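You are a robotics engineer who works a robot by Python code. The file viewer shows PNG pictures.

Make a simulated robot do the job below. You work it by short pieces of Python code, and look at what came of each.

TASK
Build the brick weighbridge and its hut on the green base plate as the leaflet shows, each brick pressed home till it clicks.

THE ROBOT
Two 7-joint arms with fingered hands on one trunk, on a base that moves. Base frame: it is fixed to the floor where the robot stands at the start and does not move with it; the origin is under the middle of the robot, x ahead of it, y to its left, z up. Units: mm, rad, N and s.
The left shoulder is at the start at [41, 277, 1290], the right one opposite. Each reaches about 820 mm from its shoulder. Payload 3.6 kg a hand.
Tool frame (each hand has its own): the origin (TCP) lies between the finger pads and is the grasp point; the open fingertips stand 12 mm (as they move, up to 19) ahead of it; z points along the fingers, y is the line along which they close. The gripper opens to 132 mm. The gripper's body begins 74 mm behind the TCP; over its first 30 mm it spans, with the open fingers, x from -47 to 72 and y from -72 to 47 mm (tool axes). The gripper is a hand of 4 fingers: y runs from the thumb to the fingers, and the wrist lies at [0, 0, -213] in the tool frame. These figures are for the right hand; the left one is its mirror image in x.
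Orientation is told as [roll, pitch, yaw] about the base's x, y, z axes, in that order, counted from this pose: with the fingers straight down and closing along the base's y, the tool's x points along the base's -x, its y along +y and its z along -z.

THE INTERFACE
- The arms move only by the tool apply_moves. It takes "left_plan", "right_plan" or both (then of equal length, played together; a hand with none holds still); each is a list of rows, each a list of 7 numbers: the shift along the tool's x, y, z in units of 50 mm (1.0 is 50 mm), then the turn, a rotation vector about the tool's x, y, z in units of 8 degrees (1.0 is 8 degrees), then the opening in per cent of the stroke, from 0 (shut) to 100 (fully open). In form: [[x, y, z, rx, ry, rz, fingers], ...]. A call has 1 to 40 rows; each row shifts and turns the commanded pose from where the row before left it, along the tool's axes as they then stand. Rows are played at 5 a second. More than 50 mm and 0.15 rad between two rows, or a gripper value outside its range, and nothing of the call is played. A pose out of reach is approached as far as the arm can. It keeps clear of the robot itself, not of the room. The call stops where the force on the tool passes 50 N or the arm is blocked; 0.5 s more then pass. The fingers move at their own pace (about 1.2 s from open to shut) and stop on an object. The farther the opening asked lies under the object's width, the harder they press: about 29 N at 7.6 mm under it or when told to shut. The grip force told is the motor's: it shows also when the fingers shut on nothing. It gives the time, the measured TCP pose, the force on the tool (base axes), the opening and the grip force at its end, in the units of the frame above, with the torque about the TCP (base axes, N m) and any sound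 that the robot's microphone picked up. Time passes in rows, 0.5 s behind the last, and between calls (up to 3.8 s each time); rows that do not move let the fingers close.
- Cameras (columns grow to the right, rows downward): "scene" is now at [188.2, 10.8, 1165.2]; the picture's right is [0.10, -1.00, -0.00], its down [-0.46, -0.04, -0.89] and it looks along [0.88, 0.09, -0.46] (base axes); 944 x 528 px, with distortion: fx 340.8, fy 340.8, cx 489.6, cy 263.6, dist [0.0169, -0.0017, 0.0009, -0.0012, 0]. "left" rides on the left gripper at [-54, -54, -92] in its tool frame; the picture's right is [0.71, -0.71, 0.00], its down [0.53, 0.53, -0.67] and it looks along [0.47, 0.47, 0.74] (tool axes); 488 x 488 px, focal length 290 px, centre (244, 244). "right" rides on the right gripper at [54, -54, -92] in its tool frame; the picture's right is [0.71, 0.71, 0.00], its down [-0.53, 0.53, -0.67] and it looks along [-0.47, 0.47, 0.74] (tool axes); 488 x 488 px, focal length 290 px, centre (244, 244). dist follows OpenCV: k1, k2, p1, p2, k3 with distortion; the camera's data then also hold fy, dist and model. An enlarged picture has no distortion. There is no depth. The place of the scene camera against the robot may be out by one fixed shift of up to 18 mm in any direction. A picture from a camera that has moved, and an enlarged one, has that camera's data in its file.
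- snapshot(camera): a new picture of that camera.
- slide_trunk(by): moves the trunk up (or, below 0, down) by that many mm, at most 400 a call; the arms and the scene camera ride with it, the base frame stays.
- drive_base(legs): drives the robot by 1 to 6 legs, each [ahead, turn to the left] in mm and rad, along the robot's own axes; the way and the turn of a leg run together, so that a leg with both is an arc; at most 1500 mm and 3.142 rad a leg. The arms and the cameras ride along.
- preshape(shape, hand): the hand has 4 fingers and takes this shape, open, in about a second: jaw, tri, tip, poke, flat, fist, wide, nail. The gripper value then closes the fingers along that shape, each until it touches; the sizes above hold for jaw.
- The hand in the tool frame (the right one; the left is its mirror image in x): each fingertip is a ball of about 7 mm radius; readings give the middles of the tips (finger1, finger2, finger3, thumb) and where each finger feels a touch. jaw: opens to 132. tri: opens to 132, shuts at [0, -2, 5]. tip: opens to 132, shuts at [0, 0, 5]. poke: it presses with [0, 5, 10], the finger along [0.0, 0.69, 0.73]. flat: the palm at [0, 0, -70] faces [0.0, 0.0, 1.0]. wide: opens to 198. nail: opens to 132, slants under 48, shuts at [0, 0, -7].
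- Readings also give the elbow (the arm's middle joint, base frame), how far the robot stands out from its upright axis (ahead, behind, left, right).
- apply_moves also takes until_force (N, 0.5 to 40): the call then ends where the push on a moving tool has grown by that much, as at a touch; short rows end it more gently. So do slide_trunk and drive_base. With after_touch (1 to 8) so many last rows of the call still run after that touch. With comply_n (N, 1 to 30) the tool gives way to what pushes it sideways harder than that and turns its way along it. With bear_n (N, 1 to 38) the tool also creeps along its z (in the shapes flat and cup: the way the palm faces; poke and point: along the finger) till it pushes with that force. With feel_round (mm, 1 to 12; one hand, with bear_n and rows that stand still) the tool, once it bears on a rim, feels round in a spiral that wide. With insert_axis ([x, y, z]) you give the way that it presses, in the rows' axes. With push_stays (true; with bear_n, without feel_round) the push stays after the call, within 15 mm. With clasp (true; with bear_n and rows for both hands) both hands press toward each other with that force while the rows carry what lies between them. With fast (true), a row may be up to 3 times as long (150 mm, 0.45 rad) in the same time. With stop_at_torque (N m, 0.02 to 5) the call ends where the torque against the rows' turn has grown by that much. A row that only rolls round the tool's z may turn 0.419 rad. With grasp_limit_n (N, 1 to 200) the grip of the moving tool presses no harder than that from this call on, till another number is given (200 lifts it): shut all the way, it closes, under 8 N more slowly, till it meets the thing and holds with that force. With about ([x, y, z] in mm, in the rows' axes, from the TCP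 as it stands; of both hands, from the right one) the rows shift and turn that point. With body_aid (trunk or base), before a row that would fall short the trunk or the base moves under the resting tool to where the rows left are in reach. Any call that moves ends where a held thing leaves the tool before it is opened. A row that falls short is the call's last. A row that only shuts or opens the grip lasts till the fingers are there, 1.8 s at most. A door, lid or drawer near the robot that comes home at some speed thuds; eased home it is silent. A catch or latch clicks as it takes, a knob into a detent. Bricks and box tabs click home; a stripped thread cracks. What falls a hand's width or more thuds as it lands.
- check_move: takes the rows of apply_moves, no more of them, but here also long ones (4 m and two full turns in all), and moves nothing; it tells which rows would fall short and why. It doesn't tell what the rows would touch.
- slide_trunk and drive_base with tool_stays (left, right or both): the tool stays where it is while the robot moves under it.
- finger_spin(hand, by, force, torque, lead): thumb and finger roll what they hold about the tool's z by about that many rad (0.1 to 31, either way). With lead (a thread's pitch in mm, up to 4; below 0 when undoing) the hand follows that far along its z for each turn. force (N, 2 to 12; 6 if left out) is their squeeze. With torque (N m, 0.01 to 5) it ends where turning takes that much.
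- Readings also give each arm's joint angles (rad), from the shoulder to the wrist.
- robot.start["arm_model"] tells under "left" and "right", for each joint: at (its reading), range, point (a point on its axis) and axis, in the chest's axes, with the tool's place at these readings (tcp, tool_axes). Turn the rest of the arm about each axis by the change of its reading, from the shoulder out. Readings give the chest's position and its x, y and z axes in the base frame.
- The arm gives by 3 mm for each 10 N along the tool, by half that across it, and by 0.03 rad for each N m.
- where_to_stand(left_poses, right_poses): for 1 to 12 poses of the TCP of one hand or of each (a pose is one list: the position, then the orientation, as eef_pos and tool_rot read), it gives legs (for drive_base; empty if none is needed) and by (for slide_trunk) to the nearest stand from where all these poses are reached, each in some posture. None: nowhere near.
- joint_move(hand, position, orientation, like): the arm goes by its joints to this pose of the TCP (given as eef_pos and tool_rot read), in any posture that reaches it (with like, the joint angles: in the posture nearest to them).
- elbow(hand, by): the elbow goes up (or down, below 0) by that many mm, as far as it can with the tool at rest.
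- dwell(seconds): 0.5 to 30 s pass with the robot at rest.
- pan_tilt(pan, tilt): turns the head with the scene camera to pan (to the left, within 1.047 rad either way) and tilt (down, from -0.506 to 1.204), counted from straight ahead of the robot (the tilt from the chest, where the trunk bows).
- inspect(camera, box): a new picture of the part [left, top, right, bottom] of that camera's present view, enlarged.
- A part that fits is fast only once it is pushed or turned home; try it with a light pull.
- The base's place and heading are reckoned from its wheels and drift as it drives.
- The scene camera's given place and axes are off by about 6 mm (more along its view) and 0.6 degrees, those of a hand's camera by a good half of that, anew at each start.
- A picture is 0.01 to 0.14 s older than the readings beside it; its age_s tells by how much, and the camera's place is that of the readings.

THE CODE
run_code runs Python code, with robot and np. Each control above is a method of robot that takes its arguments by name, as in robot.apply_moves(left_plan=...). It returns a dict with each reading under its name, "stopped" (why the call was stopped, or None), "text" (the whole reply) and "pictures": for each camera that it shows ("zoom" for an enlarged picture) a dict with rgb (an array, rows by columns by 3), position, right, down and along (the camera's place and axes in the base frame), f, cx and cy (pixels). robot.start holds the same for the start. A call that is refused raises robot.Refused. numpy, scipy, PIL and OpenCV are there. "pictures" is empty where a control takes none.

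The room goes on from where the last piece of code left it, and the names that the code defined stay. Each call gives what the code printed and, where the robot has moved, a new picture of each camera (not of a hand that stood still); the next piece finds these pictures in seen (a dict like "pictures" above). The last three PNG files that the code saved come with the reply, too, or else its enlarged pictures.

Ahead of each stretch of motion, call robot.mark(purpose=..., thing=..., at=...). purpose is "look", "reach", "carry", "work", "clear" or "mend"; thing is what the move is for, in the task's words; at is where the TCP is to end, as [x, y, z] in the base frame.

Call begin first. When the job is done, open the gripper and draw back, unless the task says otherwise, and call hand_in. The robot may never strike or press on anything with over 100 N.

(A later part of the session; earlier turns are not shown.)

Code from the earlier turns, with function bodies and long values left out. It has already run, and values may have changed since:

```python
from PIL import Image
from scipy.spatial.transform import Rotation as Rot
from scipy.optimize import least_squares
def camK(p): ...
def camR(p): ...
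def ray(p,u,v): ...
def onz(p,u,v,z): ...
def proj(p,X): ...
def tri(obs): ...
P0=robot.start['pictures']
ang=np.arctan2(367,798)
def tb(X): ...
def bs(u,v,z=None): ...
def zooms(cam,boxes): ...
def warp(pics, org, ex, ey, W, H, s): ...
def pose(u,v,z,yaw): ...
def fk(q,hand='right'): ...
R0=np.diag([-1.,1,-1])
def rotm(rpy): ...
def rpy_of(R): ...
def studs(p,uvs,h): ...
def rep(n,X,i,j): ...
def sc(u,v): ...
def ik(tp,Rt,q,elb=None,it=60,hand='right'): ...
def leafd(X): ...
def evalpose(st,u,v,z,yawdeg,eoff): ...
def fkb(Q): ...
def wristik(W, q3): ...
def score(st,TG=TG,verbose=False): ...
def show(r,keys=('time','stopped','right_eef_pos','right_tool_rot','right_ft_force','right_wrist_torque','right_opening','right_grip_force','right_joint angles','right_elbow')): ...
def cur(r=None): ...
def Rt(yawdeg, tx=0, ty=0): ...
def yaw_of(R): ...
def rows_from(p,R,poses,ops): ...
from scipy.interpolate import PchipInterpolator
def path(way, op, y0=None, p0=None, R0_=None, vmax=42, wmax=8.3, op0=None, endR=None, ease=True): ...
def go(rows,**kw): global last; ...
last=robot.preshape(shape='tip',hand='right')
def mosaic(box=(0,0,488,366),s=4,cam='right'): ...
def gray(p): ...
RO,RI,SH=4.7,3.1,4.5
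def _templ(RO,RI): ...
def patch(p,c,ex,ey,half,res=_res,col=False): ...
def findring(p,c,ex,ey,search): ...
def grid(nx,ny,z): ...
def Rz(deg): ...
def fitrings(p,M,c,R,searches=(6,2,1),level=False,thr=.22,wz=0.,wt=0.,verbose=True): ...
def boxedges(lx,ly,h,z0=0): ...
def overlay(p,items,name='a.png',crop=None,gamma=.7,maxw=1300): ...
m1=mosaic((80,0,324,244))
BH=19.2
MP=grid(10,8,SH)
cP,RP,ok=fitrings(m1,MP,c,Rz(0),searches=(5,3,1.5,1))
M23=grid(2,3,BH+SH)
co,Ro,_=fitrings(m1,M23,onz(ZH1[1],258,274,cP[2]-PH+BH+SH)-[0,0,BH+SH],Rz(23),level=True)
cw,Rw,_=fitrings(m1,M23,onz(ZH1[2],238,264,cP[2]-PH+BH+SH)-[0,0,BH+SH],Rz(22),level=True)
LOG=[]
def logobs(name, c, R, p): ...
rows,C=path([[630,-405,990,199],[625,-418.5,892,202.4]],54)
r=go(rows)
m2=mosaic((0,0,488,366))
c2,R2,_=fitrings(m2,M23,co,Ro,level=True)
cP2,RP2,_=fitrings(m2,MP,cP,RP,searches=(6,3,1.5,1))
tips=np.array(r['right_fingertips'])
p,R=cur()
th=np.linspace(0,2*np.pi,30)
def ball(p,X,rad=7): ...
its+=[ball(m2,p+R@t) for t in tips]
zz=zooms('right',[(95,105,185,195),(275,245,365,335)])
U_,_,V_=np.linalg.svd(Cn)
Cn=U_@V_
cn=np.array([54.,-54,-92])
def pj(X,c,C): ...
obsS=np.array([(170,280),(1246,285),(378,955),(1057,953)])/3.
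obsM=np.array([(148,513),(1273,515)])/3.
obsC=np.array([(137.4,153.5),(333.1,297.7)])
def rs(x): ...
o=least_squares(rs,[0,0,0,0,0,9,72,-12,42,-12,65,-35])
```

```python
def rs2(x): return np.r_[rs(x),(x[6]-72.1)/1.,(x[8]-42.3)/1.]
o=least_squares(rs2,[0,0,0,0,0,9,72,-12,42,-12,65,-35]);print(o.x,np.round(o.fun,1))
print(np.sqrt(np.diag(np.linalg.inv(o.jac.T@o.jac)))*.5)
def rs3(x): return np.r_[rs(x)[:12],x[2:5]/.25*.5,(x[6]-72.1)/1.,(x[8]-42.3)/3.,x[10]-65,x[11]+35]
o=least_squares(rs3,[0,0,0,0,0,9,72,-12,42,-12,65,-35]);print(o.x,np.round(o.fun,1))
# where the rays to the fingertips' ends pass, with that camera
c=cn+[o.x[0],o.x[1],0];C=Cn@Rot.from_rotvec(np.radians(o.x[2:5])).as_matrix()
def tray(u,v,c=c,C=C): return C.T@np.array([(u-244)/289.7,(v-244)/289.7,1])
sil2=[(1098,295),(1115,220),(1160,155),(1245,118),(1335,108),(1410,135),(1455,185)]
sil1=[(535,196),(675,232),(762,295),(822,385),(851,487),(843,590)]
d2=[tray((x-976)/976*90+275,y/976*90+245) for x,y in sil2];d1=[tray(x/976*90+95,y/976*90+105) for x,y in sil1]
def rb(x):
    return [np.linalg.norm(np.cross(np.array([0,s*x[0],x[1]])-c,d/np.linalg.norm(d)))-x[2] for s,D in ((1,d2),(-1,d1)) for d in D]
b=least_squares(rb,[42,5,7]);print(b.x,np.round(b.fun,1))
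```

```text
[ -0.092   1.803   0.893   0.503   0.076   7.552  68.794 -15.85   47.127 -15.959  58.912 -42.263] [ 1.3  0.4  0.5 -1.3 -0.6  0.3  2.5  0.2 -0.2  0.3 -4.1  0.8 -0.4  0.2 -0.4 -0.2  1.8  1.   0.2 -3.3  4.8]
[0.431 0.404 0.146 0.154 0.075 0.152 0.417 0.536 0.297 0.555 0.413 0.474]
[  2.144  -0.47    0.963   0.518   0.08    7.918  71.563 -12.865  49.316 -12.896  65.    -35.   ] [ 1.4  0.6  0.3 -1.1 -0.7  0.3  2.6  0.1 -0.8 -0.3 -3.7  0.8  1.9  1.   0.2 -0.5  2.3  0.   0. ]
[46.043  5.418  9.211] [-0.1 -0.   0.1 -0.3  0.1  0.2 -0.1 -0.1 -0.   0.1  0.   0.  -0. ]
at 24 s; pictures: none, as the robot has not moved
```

```python
CAL=dict(d=np.array([.9,.9,0.]),r=np.zeros(3))
def toolpose(p):
    R=camR(p).T@Cn;return np.array(p['position'])-R@cn,R
TP=toolpose(m2)
def cur(r=None): return TP[0].copy(),TP[1].copy()
def refresh(r=None):
    global TP,PIC
    pics=(r or {}).get('pictures',{})
    PIC=pics['right'] if 'right' in pics else robot.snapshot(camera='right')['pictures']['right']
    TP=toolpose(PIC)
def calib(p):
    if 'tool' not in p: p['tool']=toolpose(p)
    t,R=p['tool'];C=Cn@Rot.from_rotvec(np.radians(CAL['r'])).as_matrix()@R.T
    p['position']=t+R@(cn+CAL['d']);p['right'],p['down'],p['along']=C;return p
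def look(box=(0,0,488,366),s=4): return calib(mosaic(box,s))
LOG=[]
def logobs(name,c,R,p):
    C=camR(p);LOG.append(dict(name=name,cc=C@(c-np.array(p['position'])),Rc=C@R,p=p['tool'][0],R=p['tool'][1],base=BASE))
BASE=0
m1['tool']=toolpose(m1);m2['tool']=toolpose(m2)
logobs('plate',cP,RP,m1);logobs('orange',co,Ro,m1);logobs('white',cw,Rw,m1);logobs('orange',c2,R2,m2);logobs('plate',cP2,RP2,m2)
def go(rows,**kw):
    global last
    last=robot.apply_moves(right_plan=rows,**kw);r=last;refresh(r)
    p,R=cur();tl=np.degrees(Rot.from_matrix(Rt(yaw_of(R)).T@R).as_rotvec())
    print('t',r['time'],'stop',r['stopped'],'| tcp',np.round(tb(p),1),'read',np.round(tb(r['right_eef_pos']),1),'yaw',round((yaw_of(R)+90)%360-90,1),'tilt',np.round(tl[:2],1),'| F',r['right_ft_force'],'T',r['right_wrist_torque'],'| open',r['right_opening'],'grip',r['right_grip_force'])
    print('   q',r['right_joint angles'],'elbow',np.round(tb(r['right_elbow'])),'chest z',r['chest position'][2])
    known=('time','left_','right_eef','right_tool_rot','right_ft_force:','right_wrist_torque','right_opening','right_grip_force','right_shape','right_joint','right_elbow','trunk travel','robot x','stands out','chest ','head pan','right joints allow')
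    for l in r['text'].split('\n'):
        if not l.startswith(known): print('   ',l)
    return r
def line(p2,R2,op,step=15,p=None,R=None,n=None):
    if p is None: p,R=cur()
    rv=Rot.from_matrix(R.T@R2).as_rotvec()
    n=n or max(1,int(np.ceil(max(np.linalg.norm(p2-p)/step,np.linalg.norm(rv)/.12))))
    return rows_from(p,R,[(p+(p2-p)*k/n,R@Rot.from_rotvec(rv*k/n).as_matrix()) for k in range(1,n+1)],[op]*n)
def dz(d,op,n=1): return [[0,0,d/n/50,0,0,0,op]]*n
calib(m2);c2,R2,_=fitrings(m2,M23,c2,R2,level=True)
print(tb(cur()[0]))
tgt=c2+[0,0,19];
rows=line(tgt,Rt(202.5),52,step=12)+dz(12,52,12)
r=go(rows,until_force=2)
m3=look((122,122,366,366));c3,R3,_=fitrings(m3,M23,c2,R2,level=True);p,R=cur();print('brick bottom in tool',R.T@(c3-p))
```

```text
rings 6 / 6 med err 0.034 max 0.05 score 0.62 | at [ 627.16 -419.78  841.28] tilt,yaw [ 0.03  0.01 22.5 ]
[ 625.187 -417.821  891.326]
t 27.8 stop stopped in row 13 (right hand): the force on the tool changed by as much as was asked; the commanded pose now lies on the row's line, as far along as the tool got | tcp [ 627.4 -420.3  852.8] read [ 626.  -420.9  853. ] yaw 202.5 tilt [-0.1 -0.2] | F [0.7, -0.1, 1.1] T [-0.04, -0.07, -0.02] | open 69.3 grip 0.1
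   q [0.787, 1.412, -2.039, 1.173, -0.677, 0.45, -2.597] elbow [ 521. -315. 1314.] chest z 1347.5
    right_fingertips: [[96.5, 0.1, -9.1], [-0.7, 41.2, 4.8], [-94.1, 0.8, -7.2], [0.1, -40.9, 5.2]]
    right_touch: [-, [0.2, 42.4, 12.9], -, -]
    stopped in row 13 (right hand): the force on the tool changed by as much as was asked; the commanded pose now lies on the row's line, as far along as the tool got
rings 6 / 6 med err 0.036 max 0.08 score 0.57 | at [ 626.83 -420.28  840.69] tilt,yaw [ 0.05  0.03 22.46]
brick bottom in tool [-0.47  -0.206 12.11 ]
at 28 s; pictures: scene, right, 070_zoom.png, 071_zoom.png, 072_zoom.png
```

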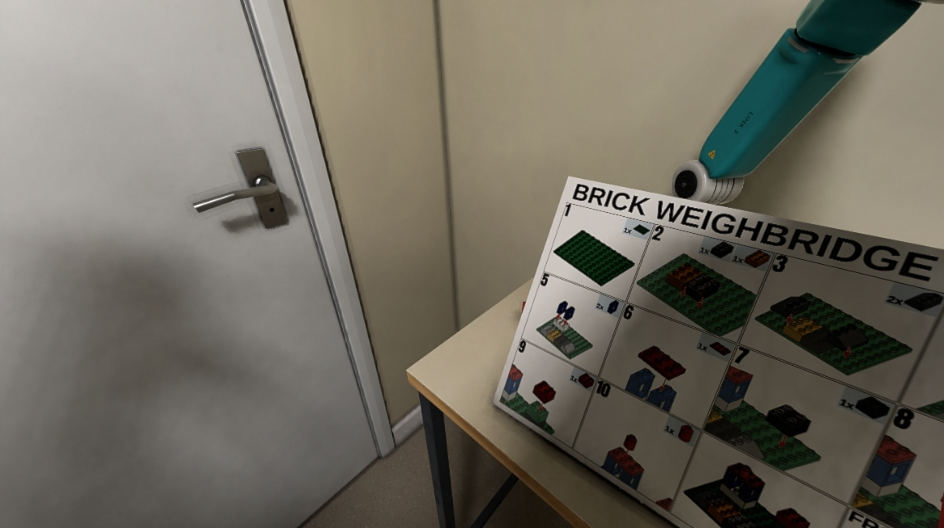

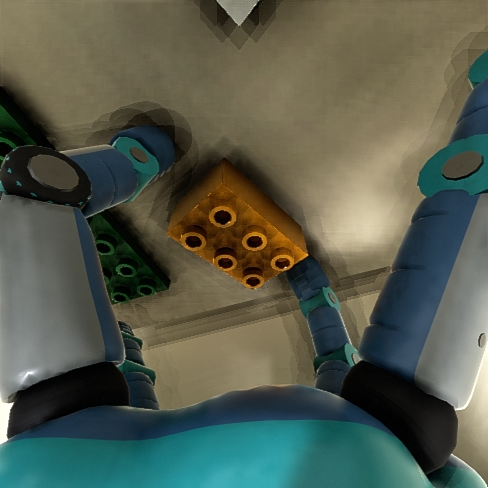

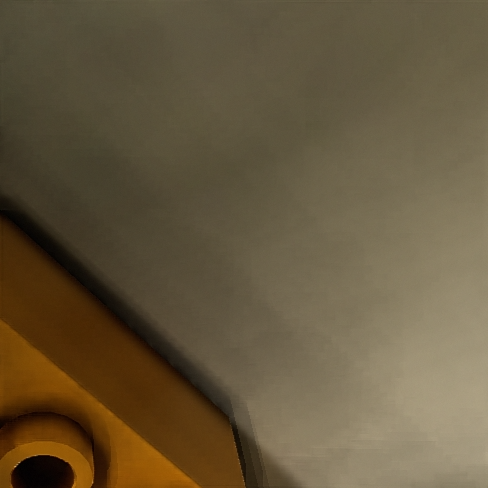

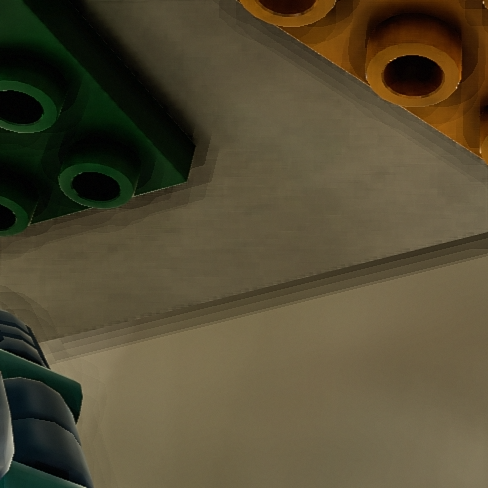

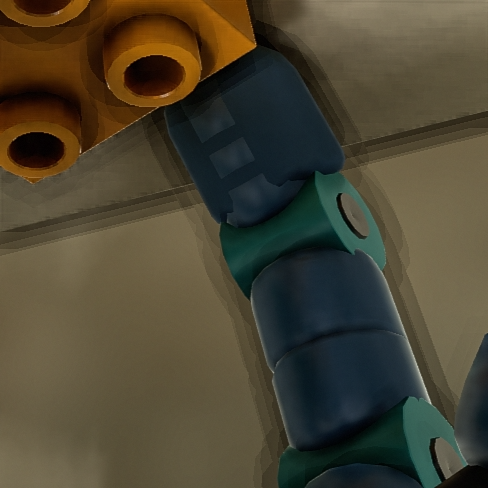

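```python
logobs('orange',c3,R3,m3)
r=go([[0,0,-7/50,0,0,0,50],[0,0,0,0,0,0,0],[0,0,0,0,0,0,0]])
m4=look((122,122,366,366));c4,R4,_=fitrings(m4,M23,c3,R3,searches=(4,2,1));p,R=cur()
def inhand(c,Rb):
    p,R=cur();t=R.T@(c-p);Q=R.T@Rb
    e=Rot.from_matrix(R0@Q).as_euler('xyz',degrees=True)
    print('in hand',np.round(t,2),'rot',np.round(e,2));return t,Q
HO=inhand(c4,R4)
overlay(m4,[(c4,R4,M23,boxedges(31.8,47.8,BH),(0,255,255))])
```

```text
t 29.4 stop None | tcp [ 626.8 -420.6  859.9] read [ 625.8 -421.3  859.7] yaw 202.5 tilt [-0.1 -0.1] | F [-0.8, 0.1, 0.9] T [0.0, 0.03, 0.02] | open 48.2 grip 28.9
   q [0.801, 1.429, -2.044, 1.19, -0.688, 0.457, -2.59] elbow [ 521. -319. 1322.] chest z 1347.5
    right_mean force: [-0.08, -0.2, 0.33]
    right_fingertips: [[83.9, -0.1, 0.3], [0.4, 25.6, 2.9], [-80.7, -0.1, 2.0], [-0.5, -28.0, 2.8]]
    right_touch: [-, [0.0, 23.2, 3.1], -, [1.0, -24.6, 2.4]]
rings 6 / 6 med err 0.038 max 0.05 score 0.59 | at [ 625.23 -417.58  842.  ] tilt,yaw [ 0.49  0.18 22.55]
in hand [-0.24 -3.39 17.88] rot [   0.56    0.06 -179.96]
at 29 s; pictures: scene, right, a.png
```

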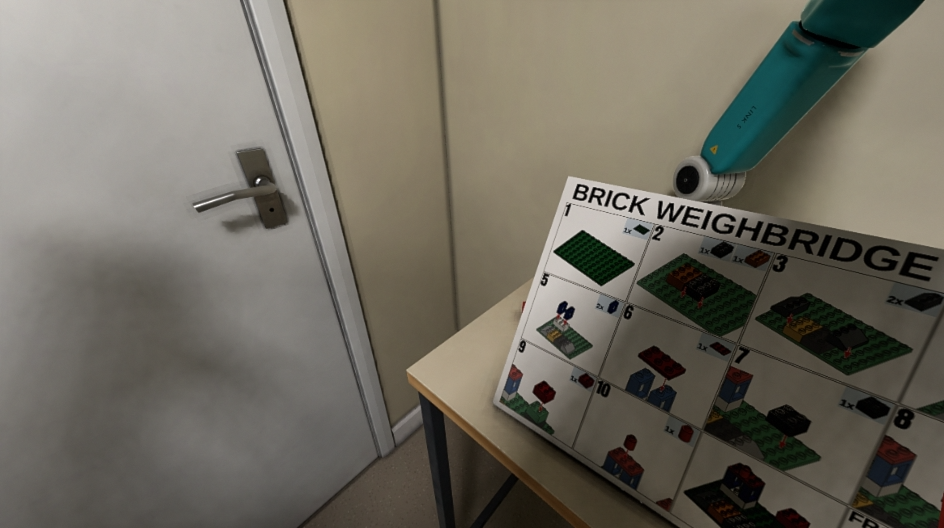

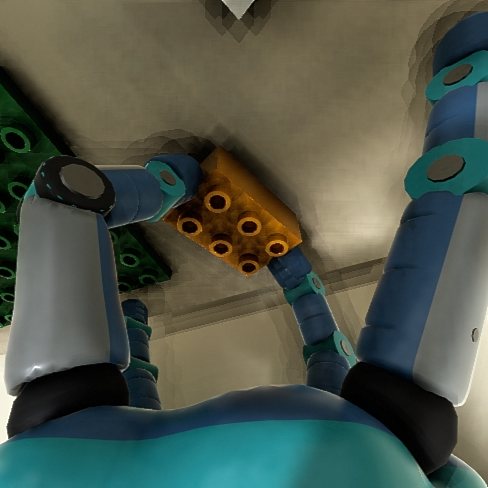

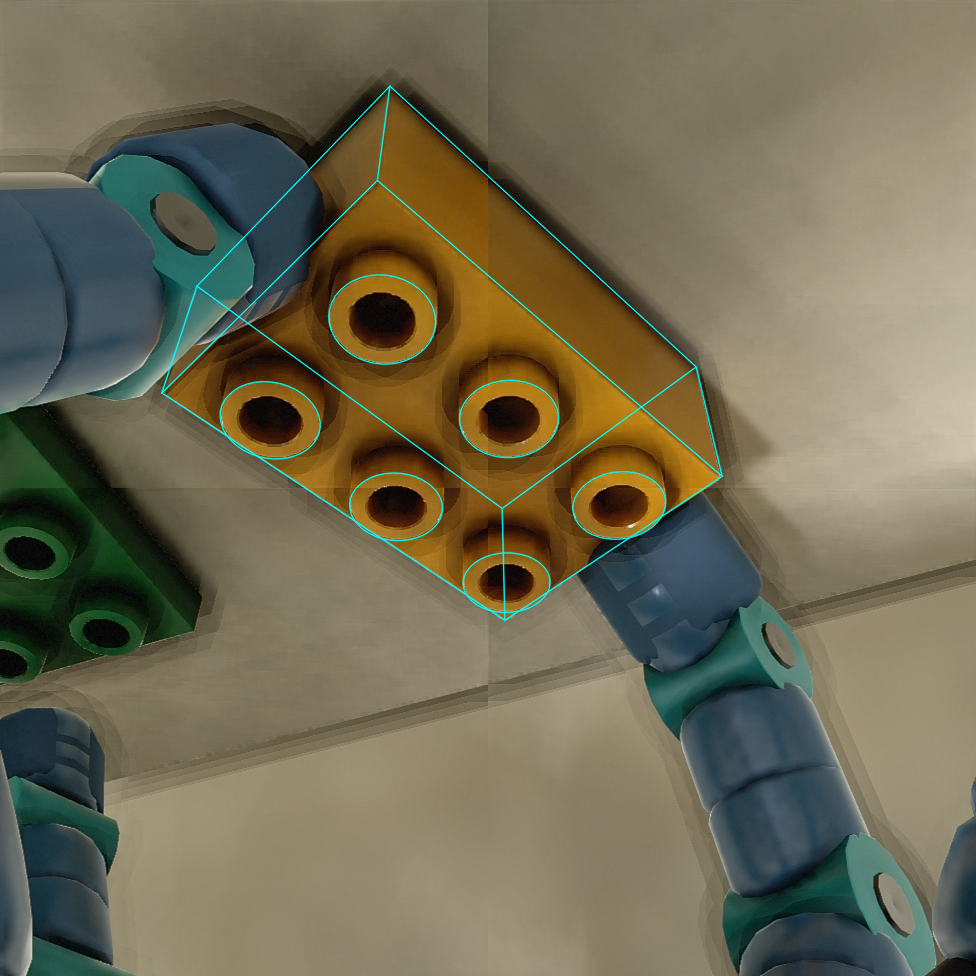

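```python
CAL['d']=np.array([-1.,3.3,.5])
def world(l):
    C=Cn@Rot.from_rotvec(np.radians(CAL['r'])).as_matrix()@l['R'].T
    return l['p']+l['R']@(cn+CAL['d'])+C.T@l['cc'],C.T@l['Rc']
def latest(name): return world([l for l in LOG if l['name']==name][-1])
for l in LOG: c,R=world(l);print(l['name'],np.round(tb(c),1),np.round(Rot.from_matrix(Rz(0).T@R).as_euler('xyz',degrees=True),2))
calib(m4);c4,R4,_=fitrings(m4,M23,c4,R4,searches=(5,2,1));HO=inhand(c4,R4)
def level(R): return Rz(np.degrees(np.arctan2(R[1,0],R[0,0])-ang))
cP,RP=latest('plate');RP=level(RP)
def toolfor(cb,Rb,H):
    R=Rb@H[1].T;return cb-R@H[0],R
def carry(way,pe,Re,op,ye,**kw):
    y=yaw_of(Re);y+=360*round((ye-y)/360)
    rows,C=path(way+[list(tb(pe))+[y]],op,endR=Re,**kw);return rows,C
pe,Re=toolfor(cP+RP@[16,40,8.5],RP,HO);print(tb(pe),yaw_of(Re))
robot.mark(purpose='carry',thing='orange 2x3 brick',at=list(pe-[0,0,8.5]))
t=tb(pe)
rows,C=carry([[622,-416,890,201],[560,-372,900,188],[t[0]+3,t[1]-2,888,180]],pe,Re,0,180,vmax=25)
print(np.round(C));print(robot.check_move(right_plan=rows)['text'][:60])
r=go(rows)
def measure(Mb,H,Eb=None,box=(0,0,488,366),wt=0.,others=(),name='a.png',sb=(3,1.5,1)):
    global cP,RP,m
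    m=look(box);p,R=cur()
    cP,RP,ok=fitrings(m,MP,cP,RP,searches=(6,3,1.5,1),thr=.35);logobs('plate',cP,RP,m)
    its=[(cP,RP,MP[ok],None,(255,0,255))]
    cb=Rb=None
    if Mb is not None:
        cb,Rb,_=fitrings(m,Mb,p+R@H[0],R@H[1],searches=sb,wt=wt);H=inhand(cb,Rb)
        print('on plate',np.round(RP.T@(cb-cP),2),'rot',np.round(Rot.from_matrix(RP.T@Rb).as_euler('xyz',degrees=True),2))
        its.append((cb,Rb,Mb,Eb,(0,255,255)))
    overlay(m,its+list(others),name);return cb,Rb,H
E23=boxedges(31.8,47.8,BH)
cb,Rb,HO=measure(M23,HO,E23)
```

```text
plate [ 494.1 -383.1  846.9] [ 0.37 -0.11 -0.68]
orange [ 624.4 -422.4  840. ] [ 0.01 -0.   22.37]
white [ 656.1 -330.3  841.4] [ 0.    0.   24.48]
orange [ 626.3 -422.7  840.8] [ 0.02  0.01 22.51]
plate [ 495.8 -383.7  847.6] [ 0.25 -0.03 -0.52]
orange [ 626.  -423.2  840.2] [ 0.05  0.03 22.46]
rings 6 / 6 med err 0.038 max 0.05 score 0.59 | at [ 624.39 -420.53  841.51] tilt,yaw [ 0.49  0.19 22.54]
in hand [-2.14 -0.99 18.38] rot [   0.56    0.06 -179.96]
[ 514.323 -344.726  874.494] -180.5603043608363
[[ 626. -420.  872.  202.]
 [ 618. -413.  893.  200.]
 [ 598. -398.  897.  196.]
 [ 578. -384.  899.  192.]
 [ 557. -370.  900.  187.]
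 [ 536. -357.  897.  183.]
 [ 517. -346.  887.  180.]
 [ 514. -345.  874.  179.]]
every row is in reach
right fingertips at the last pose, as 
t 31.1 stop stopped in row 7 (right hand): the held thing left the tool; the commanded pose is now the measured one | tcp [ 555.6 -370.5  898.8] read [ 555.5 -371.4  898.3] yaw 187.5 tilt [-0.6  0.1] | F [0.1, -0.5, -0.9] T [0.0, 0.03, 0.0] | open 5.6 grip 0.0
   q [0.972, 1.677, -2.25, 1.679, -1.283, 0.258, -1.787] elbow [ 476. -333. 1390.] chest z 1349.1
    right_fingertips: [[94.7, -0.2, -8.3], [-0.1, 11.1, 4.9], [-93.7, 0.2, -7.8], [0.5, -11.6, 4.5]]
    stopped in row 7 (right hand): the held thing left the tool; the commanded pose is now the measured one
rings 51 / 80 med err 0.023 max 0.15 score 0.65 | at [ 494.03 -383.18  846.55] tilt,yaw [ 0.36 -0.18 -0.75]
no rings [0.12 0.14 0.18 0.1  0.2  0.12]
in hand [-2.14 -0.99 18.38] rot [   0.56    0.06 -179.96]
on plate [59.27 14.23 33.61] rot [-0.36  0.24  8.29]
at 31 s; pictures: scene, right, a.png
```

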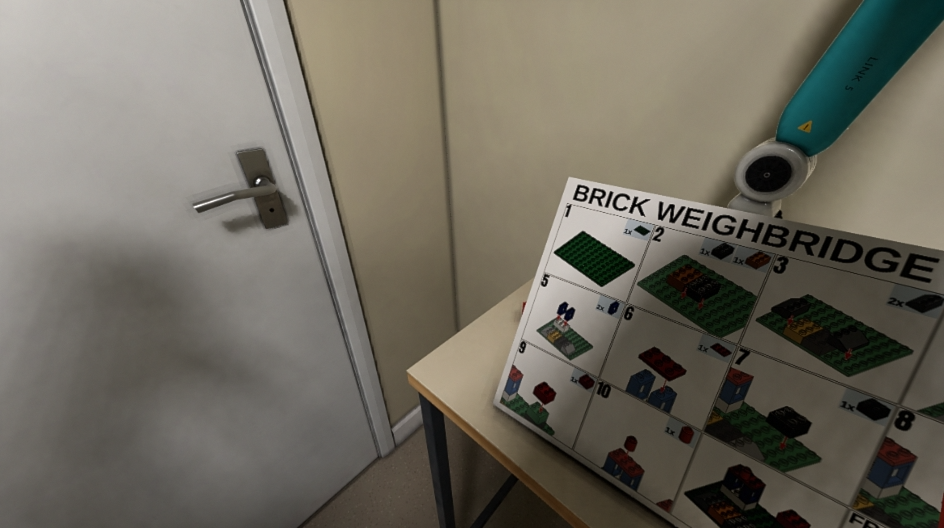

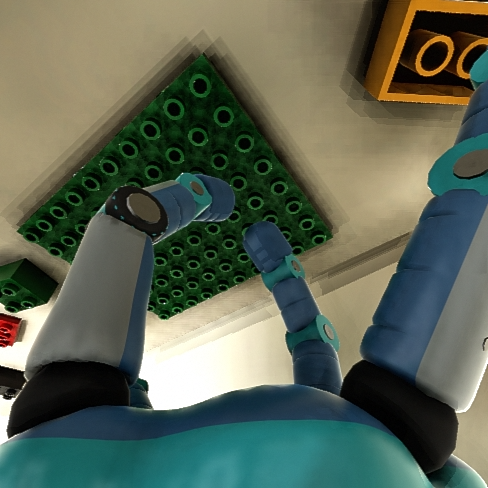

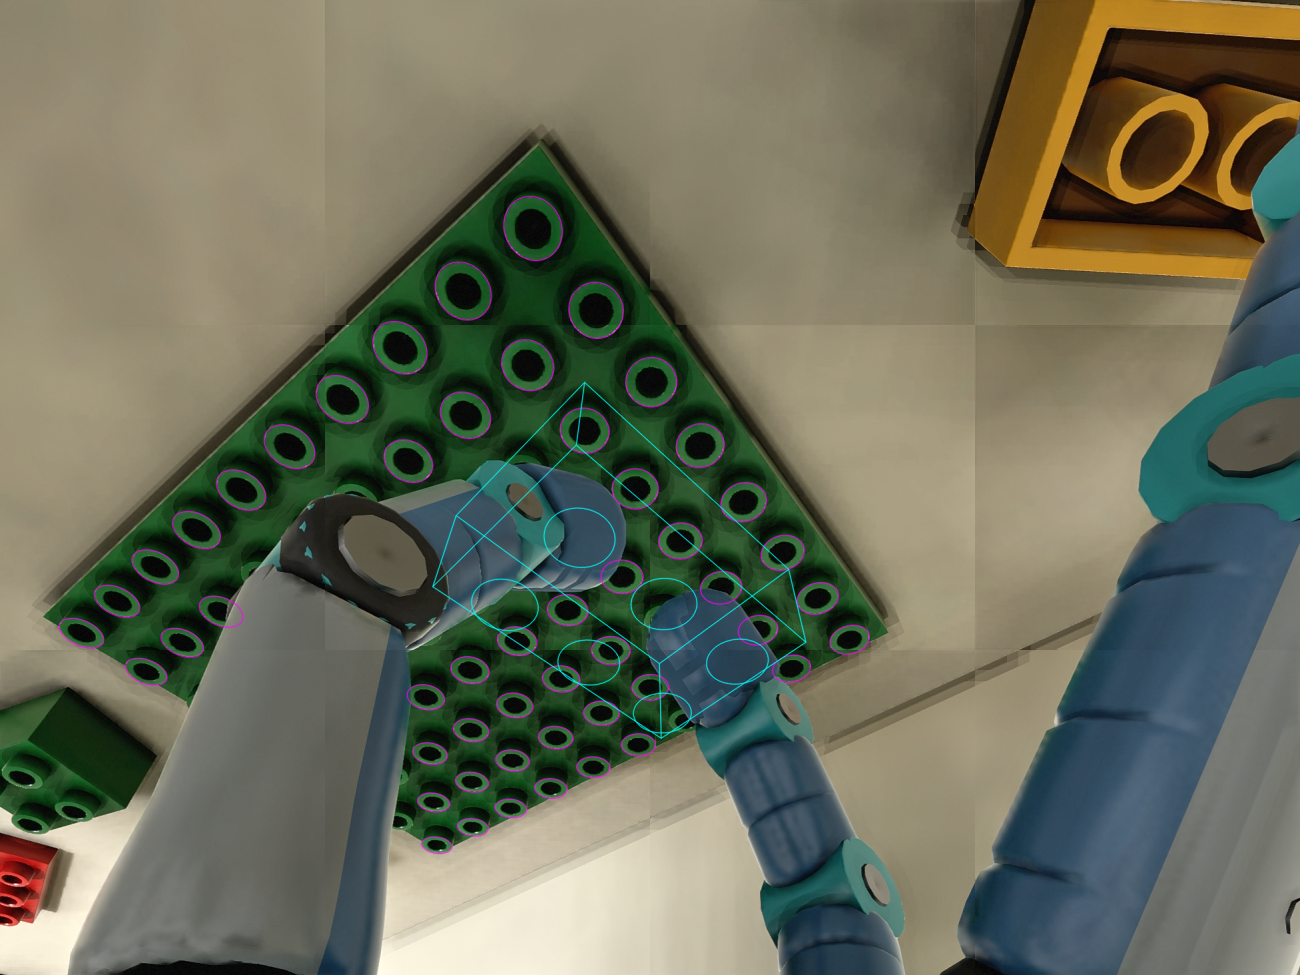

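```python
print(r['text'])
refresh();m=look((244,0,488,122),4)
Image.fromarray(m['rgb']).save('a.png')
for n,uv in [('rim corner A',(1105,0)),('rim corner B',(1008,265)),('rim B2',(1240,277)),('tube1',(1160,150)),('tube2',(1272,158))]:
    print(n,tb(onz(m,uv[0]*1952/1300-976,uv[1]*1952/1300,840.3+23.7)))
```

```text
time: 31.1
left_eef_pos: [988.6, 900.2, 1187.6]
left_tool_rot: [0.001, 0.003, 0.432]
left_ft_force: [0.8, -0.6, -0.1]
left_wrist_torque: [0.0, 0.03, 0.0]
left_opening: 131.8
left_grip_force: 0.0
left_shape: jaw
left_fingertips: [[-73.0, -0.3, 5.2], [-0.4, 72.9, 3.9], [73.8, -0.4, 4.3], [-0.3, -73.2, 5.2]]
left_joint angles: [1.466, 0.75, -1.185, 1.447, -1.539, 1.646, -0.585]
left_elbow: [730.8, 1029.3, 1384.2]
right_eef_pos: [1013.9, 39.7, 898.3]
right_tool_rot: [0.01, -0.001, -2.582]
right_ft_force: [0.1, -0.5, -0.9]
right_wrist_torque: [0.0, 0.03, 0.0]
right_opening: 5.6
right_grip_force: 0.0
right_shape: tip
right_fingertips: [[94.7, -0.2, -8.3], [-0.1, 11.1, 4.9], [-93.7, 0.2, -7.8], [0.5, -11.6, 4.5]]
right_joint angles: [0.972, 1.677, -2.25, 1.679, -1.283, 0.258, -1.787]
right_elbow: [925.1, 41.6, 1390.5]
right joints allow a turn about the tool's z of: [5.061, -1.222]
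trunk travel left (down, up): [-627.0, 48.0]
robot x, y, heading: [589.4, 535.9, 0.434]
stands out: [597.0, 253.0, 456.0, 677.0]
chest position: [592.7, 535.1, 1349.1]
chest axes: [[0.9075, 0.4201, -0.0024], [-0.4201, 0.9075, 0.0003], [0.0023, 0.0007, 1.0]]
head pan, tilt: [-0.848, 0.552]
stopped in row 7 (right hand): the held thing left the tool; the commanded pose is now the measured one
rim corner A [ 644.419 -351.434  864.   ]
rim corner B [ 623.628 -374.371  864.   ]
rim B2 [ 651.396 -397.947  864.   ]
tube1 [ 645.829 -372.681  864.   ]
tube2 [ 658.094 -383.321  864.   ]
at 31 s; pictures: a.png
```

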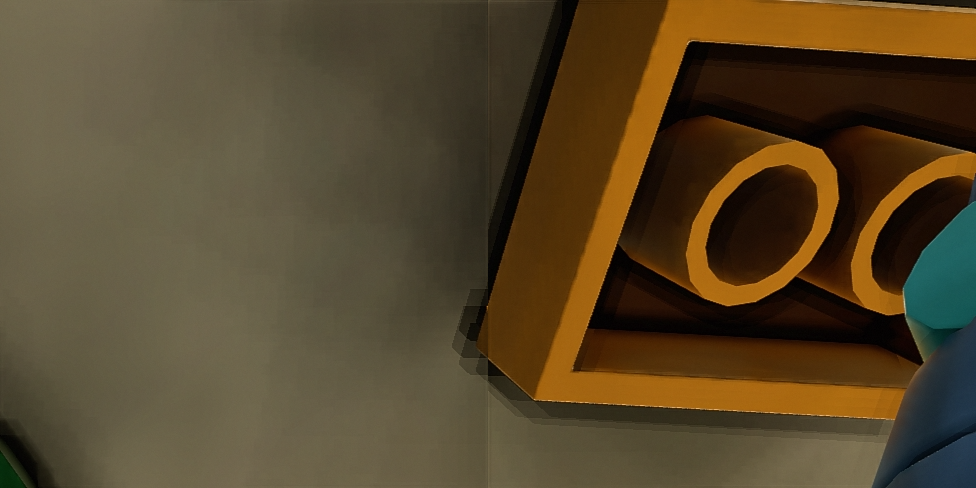

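```python
def rob(r=None):
    x,y,h=(r or last)['robot x, y, heading'];return np.array([x,y,0.]),Rot.from_euler('z',h).as_matrix()
def frame(z,y):
    z=np.array(z,float);z/=np.linalg.norm(z);y=np.array(y,float);y-=z*(y@z);y/=np.linalg.norm(y);return np.c_[np.cross(y,z),y,z]
def curve(p,R,way,op,vmax=42,wmax=.14,n=None):
    # way: list of (position, rotation); smooth curve, rows within the limits
    Ps=np.array([p]+[w[0] for w in way]);Rs=Rot.from_matrix([R]+[w[1] for w in way])
    d=np.maximum(np.linalg.norm(np.diff(Ps,axis=0),axis=1)/vmax,(Rs[:-1].inv()*Rs[1:]).magnitude()/wmax).clip(1e-3)
    s=np.r_[0,np.cumsum(d)];ss=np.linspace(0,s[-1],500)
    from scipy.spatial.transform import Slerp
    Pf=PchipInterpolator(s,Ps);Rf=Slerp(s,Rs);Pc=Pf(ss);Rc=Rf(ss)
    L=np.r_[0,np.cumsum(np.maximum(np.linalg.norm(np.diff(Pc,axis=0),axis=1)/vmax,(Rc[:-1].inv()*Rc[1:]).magnitude()/wmax)+1e-9)]
    n=n or int(np.ceil(L[-1]+1));w=np.ones(n)
    if n>2: w[0]=w[-1]=.5
    si=np.interp(np.cumsum(w)/w.sum()*L[-1],L,ss).clip(0,s[-1])
    return rows_from(p,R,list(zip(Pf(si),Rf(si).as_matrix())),[op]*n),Pf(si)
o_,Rb_=rob()
HP=np.array([410,20,1230.])
RR=frame([0,1,0],[0,0,-1])
pL=np.array(last['left_eef_pos']);RL=rotm(last['left_tool_rot'])
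p,R=cur()
wayR=[(bs(600,-350,1120),Rt(185)),(bs(660,-290,1225),Rt(180,-20)),(o_+Rb_@(HP+[0,-60,0]),Rb_@RR)]
print('tilt check',Rb_.T@Rt(180,-20)[:,2],Rb_.T@Rt(180,20)[:,2])
for yl in ([1,0,0],[-1,0,0]):
    RLh=frame([0,-1,0],yl)
    rR,_=curve(p,R,[(bs(600,-350,1120),Rt(185)),(bs(660,-290,1225),Rt(180,20)),(o_+Rb_@(HP+[0,-60,0]),Rb_@RR),(o_+Rb_@(HP+[0,-4,0]),Rb_@RR)],45,n=34)
    rL,_=curve(pL,RL,[(o_+Rb_@(HP+[0,120,0]),Rb_@RLh),(o_+Rb_@(HP+[0,4,0]),Rb_@RLh)],40,n=34)
    print(yl,robot.check_move(right_plan=rR,left_plan=rL)['text'])
```

```text
tilt check [-0.001 -0.342 -0.94 ] [ 0.001  0.342 -0.94 ]
[1, 0, 0] every row is in reach
left fingertips at the last pose, as now bent (base frame): [[952.0, 726.0, 1306.0], [1019.0, 757.0, 1233.0], [952.0, 726.0, 1160.0], [886.0, 695.0, 1233.0]]
right fingertips at the last pose, as now bent (base frame): [[1046.0, 754.0, 1232.0], [954.0, 726.0, 1220.0], [874.0, 674.0, 1231.0], [954.0, 725.0, 1244.0]]
[-1, 0, 0] every row is in reach
left fingertips at the last pose, as now bent (base frame): [[952.0, 727.0, 1160.0], [886.0, 696.0, 1233.0], [952.0, 727.0, 1306.0], [1018.0, 757.0, 1233.0]]
right fingertips at the last pose, as now bent (base frame): [[1046.0, 754.0, 1232.0], [954.0, 726.0, 1220.0], [874.0, 674.0, 1231.0], [954.0, 725.0, 1244.0]]
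at 31 s; pictures: scene
```

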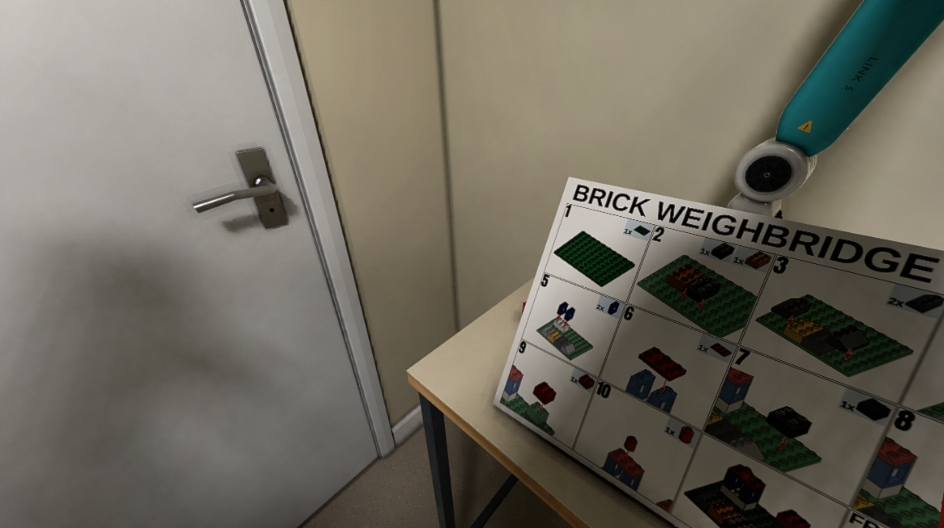

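```python
robot.mark(purpose='mend',thing='overturned orange 2x3 brick',at=list(o_+Rb_@(HP+[0,-70,0])))
rows,C=path([[600,-360,990,186],[690,-345,1075,185]],45)
r=go(rows)
m5=look((0,0,488,244))
cw,Rw=latest('white');cw2,Rw2,_=fitrings(m5,M23,cw,Rw,searches=(8,3,1),level=True)
cP,RP,ok=fitrings(m5,MP,cP,RP,searches=(6,3,1.5,1),thr=.35);logobs('plate',cP,RP,m5)
cI=bs(652,-378,840.3);RI_=Rz(49)
overlay(m5,[(cw2,Rw2,M23,E23,(255,0,0)),(cI,RI_,None,boxedges(31.8,47.8,BH,4.5),(0,255,255))],maxw=1952)
```

```text
t 33.1 stop None | tcp [ 691.6 -347.9 1075.5] read [ 690.  -348.  1074.9] yaw 184.9 tilt [0.3 0.1] | F [0.0, 0.5, -1.1] T [0.01, -0.01, 0.03] | open 58.8 grip 0.1
   q [1.225, 1.871, -1.778, 1.752, -1.325, 0.986, -1.634] elbow [ 443. -326. 1444.] chest z 1351.1
    right_fingertips: [[95.9, 0.2, -10.4], [-0.3, 36.7, 5.5], [-96.0, -0.2, -9.6], [0.0, -36.1, 4.8]]
rings 6 / 6 med err 0.033 max 0.04 score 0.67 | at [ 660.22 -328.85  840.55] tilt,yaw [ 0.01 -0.   27.93]
rings 39 / 80 med err 0.021 max 0.07 score 0.66 | at [ 496.21 -382.77  846.19] tilt,yaw [ 0.45 -0.12 -0.83]
at 33 s; pictures: scene, right, a.png
```

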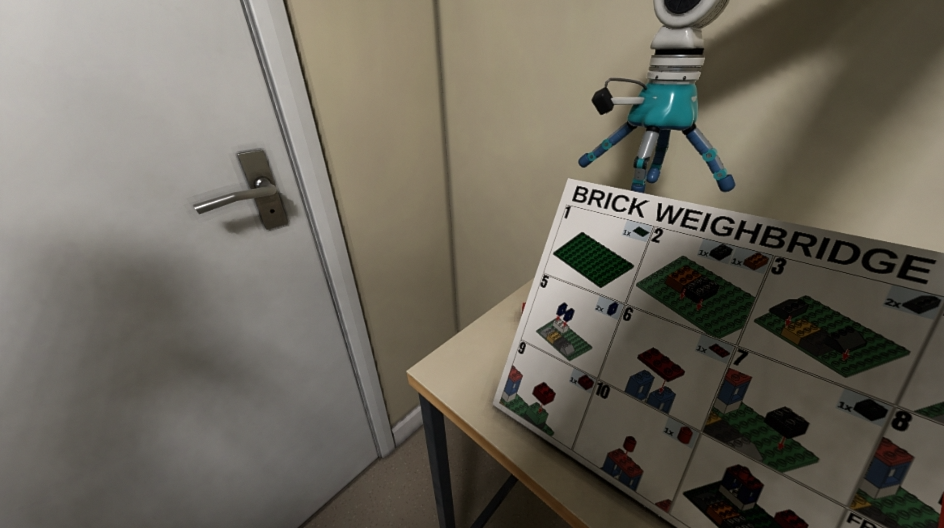

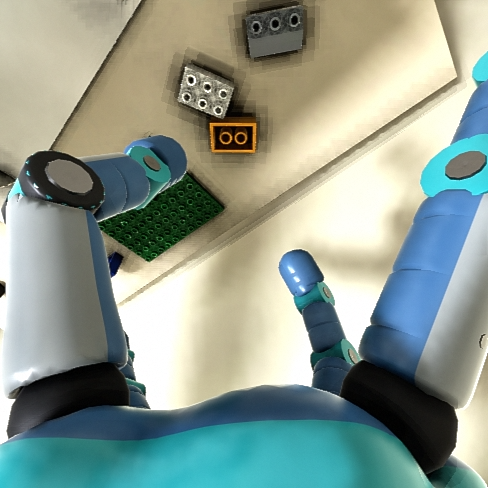

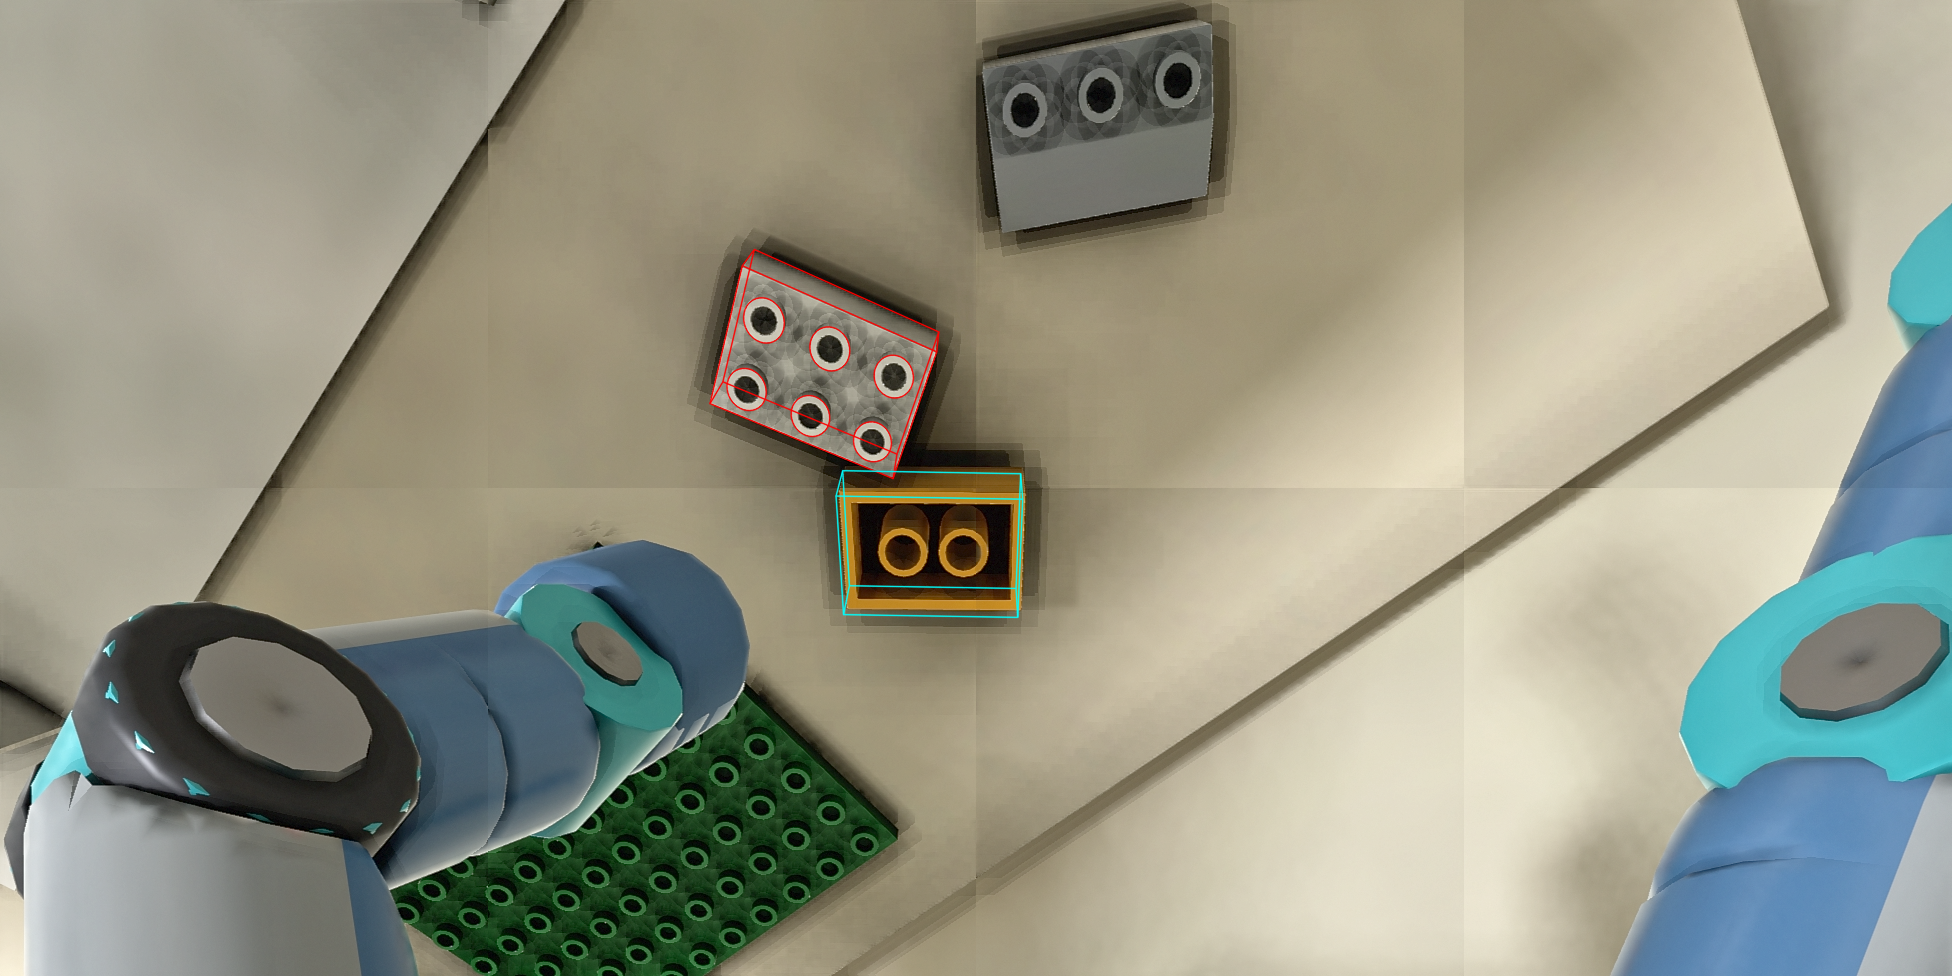

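```python
logobs('white',cw2,Rw2,m5)
MS=np.array([[-8,y,BH+SH] for y in (-16,0,16)],float)
def slopeedges(lip=4.):
    pr=[(-15.9,0),(15.9,0),(15.9,lip),(0,BH),(-15.9,BH)];E=[]
    for i in range(5):
        a,b=pr[i],pr[(i+1)%5]
        for y in (-23.9,23.9): E.append([(a[0],y,a[1]),(b[0],y,b[1])])
        E.append([(a[0],-23.9,a[1]),(a[0],23.9,a[1])])
    return np.array(E,float)
ES=slopeedges()
Rs0=Rz(-122);cs0=onz(m5,1100,95,840.3+23.7)-Rs0@[-8,0,23.7]
cs,Rs,_=fitrings(m5,MS,cs0,Rs0,level=True,wz=.3);logobs('slopeF',cs,Rs,m5)
a,b=onz(m5,903,552,864),onz(m5,964,552,864);print(tb((a+b)/2),np.degrees(np.arctan2(*(tb(b)-tb(a))[[1,0]])))
print('table corner',tb(onz(m5,1828,305,840.3)),'edge',tb(onz(m5,840,968,840.3)),'stand',tb(onz(m5,566,0,843)),tb(onz(m5,197,600,843)))
overlay(m5,[(cs,Rs,MS,ES,(255,0,0))],crop='auto')
p,R=cur()
rR,Pp=curve(p,R,[(bs(705,-320,1215),Rt(182,8)),(bs(745,-170,1245),Rt(180,40)),(o_+Rb_@(HP+[0,-70,10]),Rb_@RR)],45)
print(np.round([tb(x) for x in Pp]));print(robot.check_move(right_plan=rR)['text'][:40])
r=go(rR)
```

```text
rings 3 / 3 med err 0.031 max 0.07 score 0.7 | at [ 740.37 -334.4   840.36] tilt,yaw [   0.      0.   -121.16]
[ 653.905 -377.205  864.   ] -40.04859315515395
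table corner [ 858.852 -480.567  840.3  ] edge [ 515.896 -479.294  840.3  ] stand [ 666.781 -242.872  843.   ] [ 474.554 -255.686  843.   ]
[[ 692. -347. 1096.]
 [ 694. -344. 1137.]
 [ 697. -336. 1178.]
 [ 705. -320. 1215.]
 [ 713. -297. 1227.]
 [ 723. -261. 1236.]
 [ 733. -221. 1242.]
 [ 743. -181. 1245.]
 [ 751. -141. 1245.]
 [ 759. -100. 1245.]
 [ 765.  -59. 1245.]
 [ 771.  -18. 1245.]
 [ 776.   23. 1244.]
 [ 780.   64. 1244.]
 [ 783.  105. 1243.]
 [ 785.  146. 1242.]
 [ 787.  187. 1241.]
 [ 787.  208. 1240.]]
every row is in reach
right fingertips a
t 37.3 stop None | tcp [ 786.4  209.9 1240.7] read [ 784.7  209.8 1239.9] yaw 180.3 tilt [89.6  0.1] | F [1.1, 0.1, 0.7] T [-0.04, -0.02, -0.03] | open 59.1 grip 0.0
   q [1.07, 1.054, -1.302, 1.934, 0.176, 0.51, -2.039] elbow [ 635. -239. 1315.] chest z 1351.0
    right_fingertips: [[95.9, 0.2, -10.4], [-0.3, 36.7, 5.5], [-96.0, -0.2, -9.6], [0.0, -36.1, 4.8]]
at 37 s; pictures: scene, right, a.png
```

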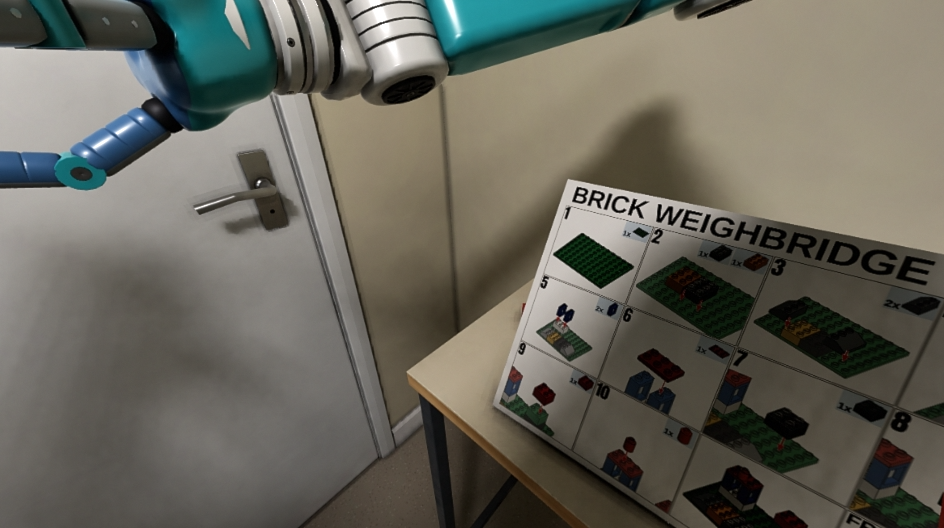

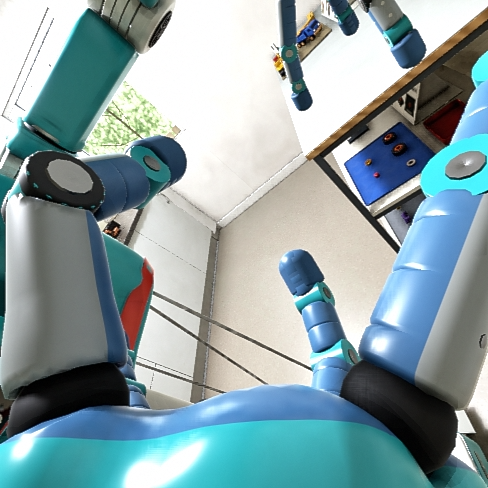

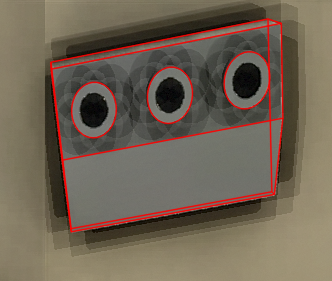

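```python
robot.mark(purpose='mend',thing='overturned orange 2x3 brick',at=list(bs(654,-377,858)))
last=robot.drive_base(legs=[[0,-2.30]]);refresh(last);print(last['text']);BASE=1
print(tb(last['robot x, y, heading'][:2]),np.degrees(last['robot x, y, heading'][2]-ang),tb(last['left_eef_pos']),tb(last['left_elbow']))
```

```text
time: 43.9
left_eef_pos: [739.1, -33.6, 1189.9]
left_tool_rot: [-0.001, 0.003, -1.785]
left_ft_force: [0.7, -0.2, 0.5]
left_wrist_torque: [-0.02, 0.09, -0.01]
left_opening: 131.8
left_grip_force: 0.0
left_shape: jaw
left_fingertips: [[-73.0, -0.3, 5.2], [-0.4, 72.9, 3.9], [73.8, -0.4, 4.3], [-0.3, -73.2, 5.2]]
left_joint angles: [1.468, 0.747, -1.187, 1.443, -1.541, 1.648, -0.579]
left_elbow: [995.9, 99.2, 1382.4]
right_eef_pos: [552.0, 117.8, 1240.6]
right_tool_rot: [-1.573, -0.004, 1.361]
right_ft_force: [0.4, -0.3, -1.2]
right_wrist_torque: [0.0, 0.02, 0.03]
right_opening: 59.1
right_grip_force: 0.1
right_shape: tip
right_fingertips: [[95.9, 0.2, -10.4], [-0.3, 36.7, 5.5], [-96.0, -0.2, -9.6], [0.0, -36.1, 4.8]]
right_joint angles: [1.084, 1.065, -1.321, 1.936, 0.216, 0.522, -2.068]
right_elbow: [146.5, 361.0, 1315.0]
trunk travel left (down, up): [-627.0, 48.0]
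robot x, y, heading: [684.5, 507.5, -1.788]
stands out: [596.0, 260.0, 457.0, 565.0]
chest position: [688.1, 504.2, 1351.0]
chest axes: [[-0.2145, -0.9767, -0.0018], [0.9767, -0.2145, -0.001], [0.0006, -0.002, 1.0]]
head pan, tilt: [-0.848, 0.552]
[451.731 191.247] -127.14254302950505 [ 275.248 -323.169 1189.9  ] [ 564.046 -309.816 1382.4  ]
at 44 s; pictures: scene, right, left
```

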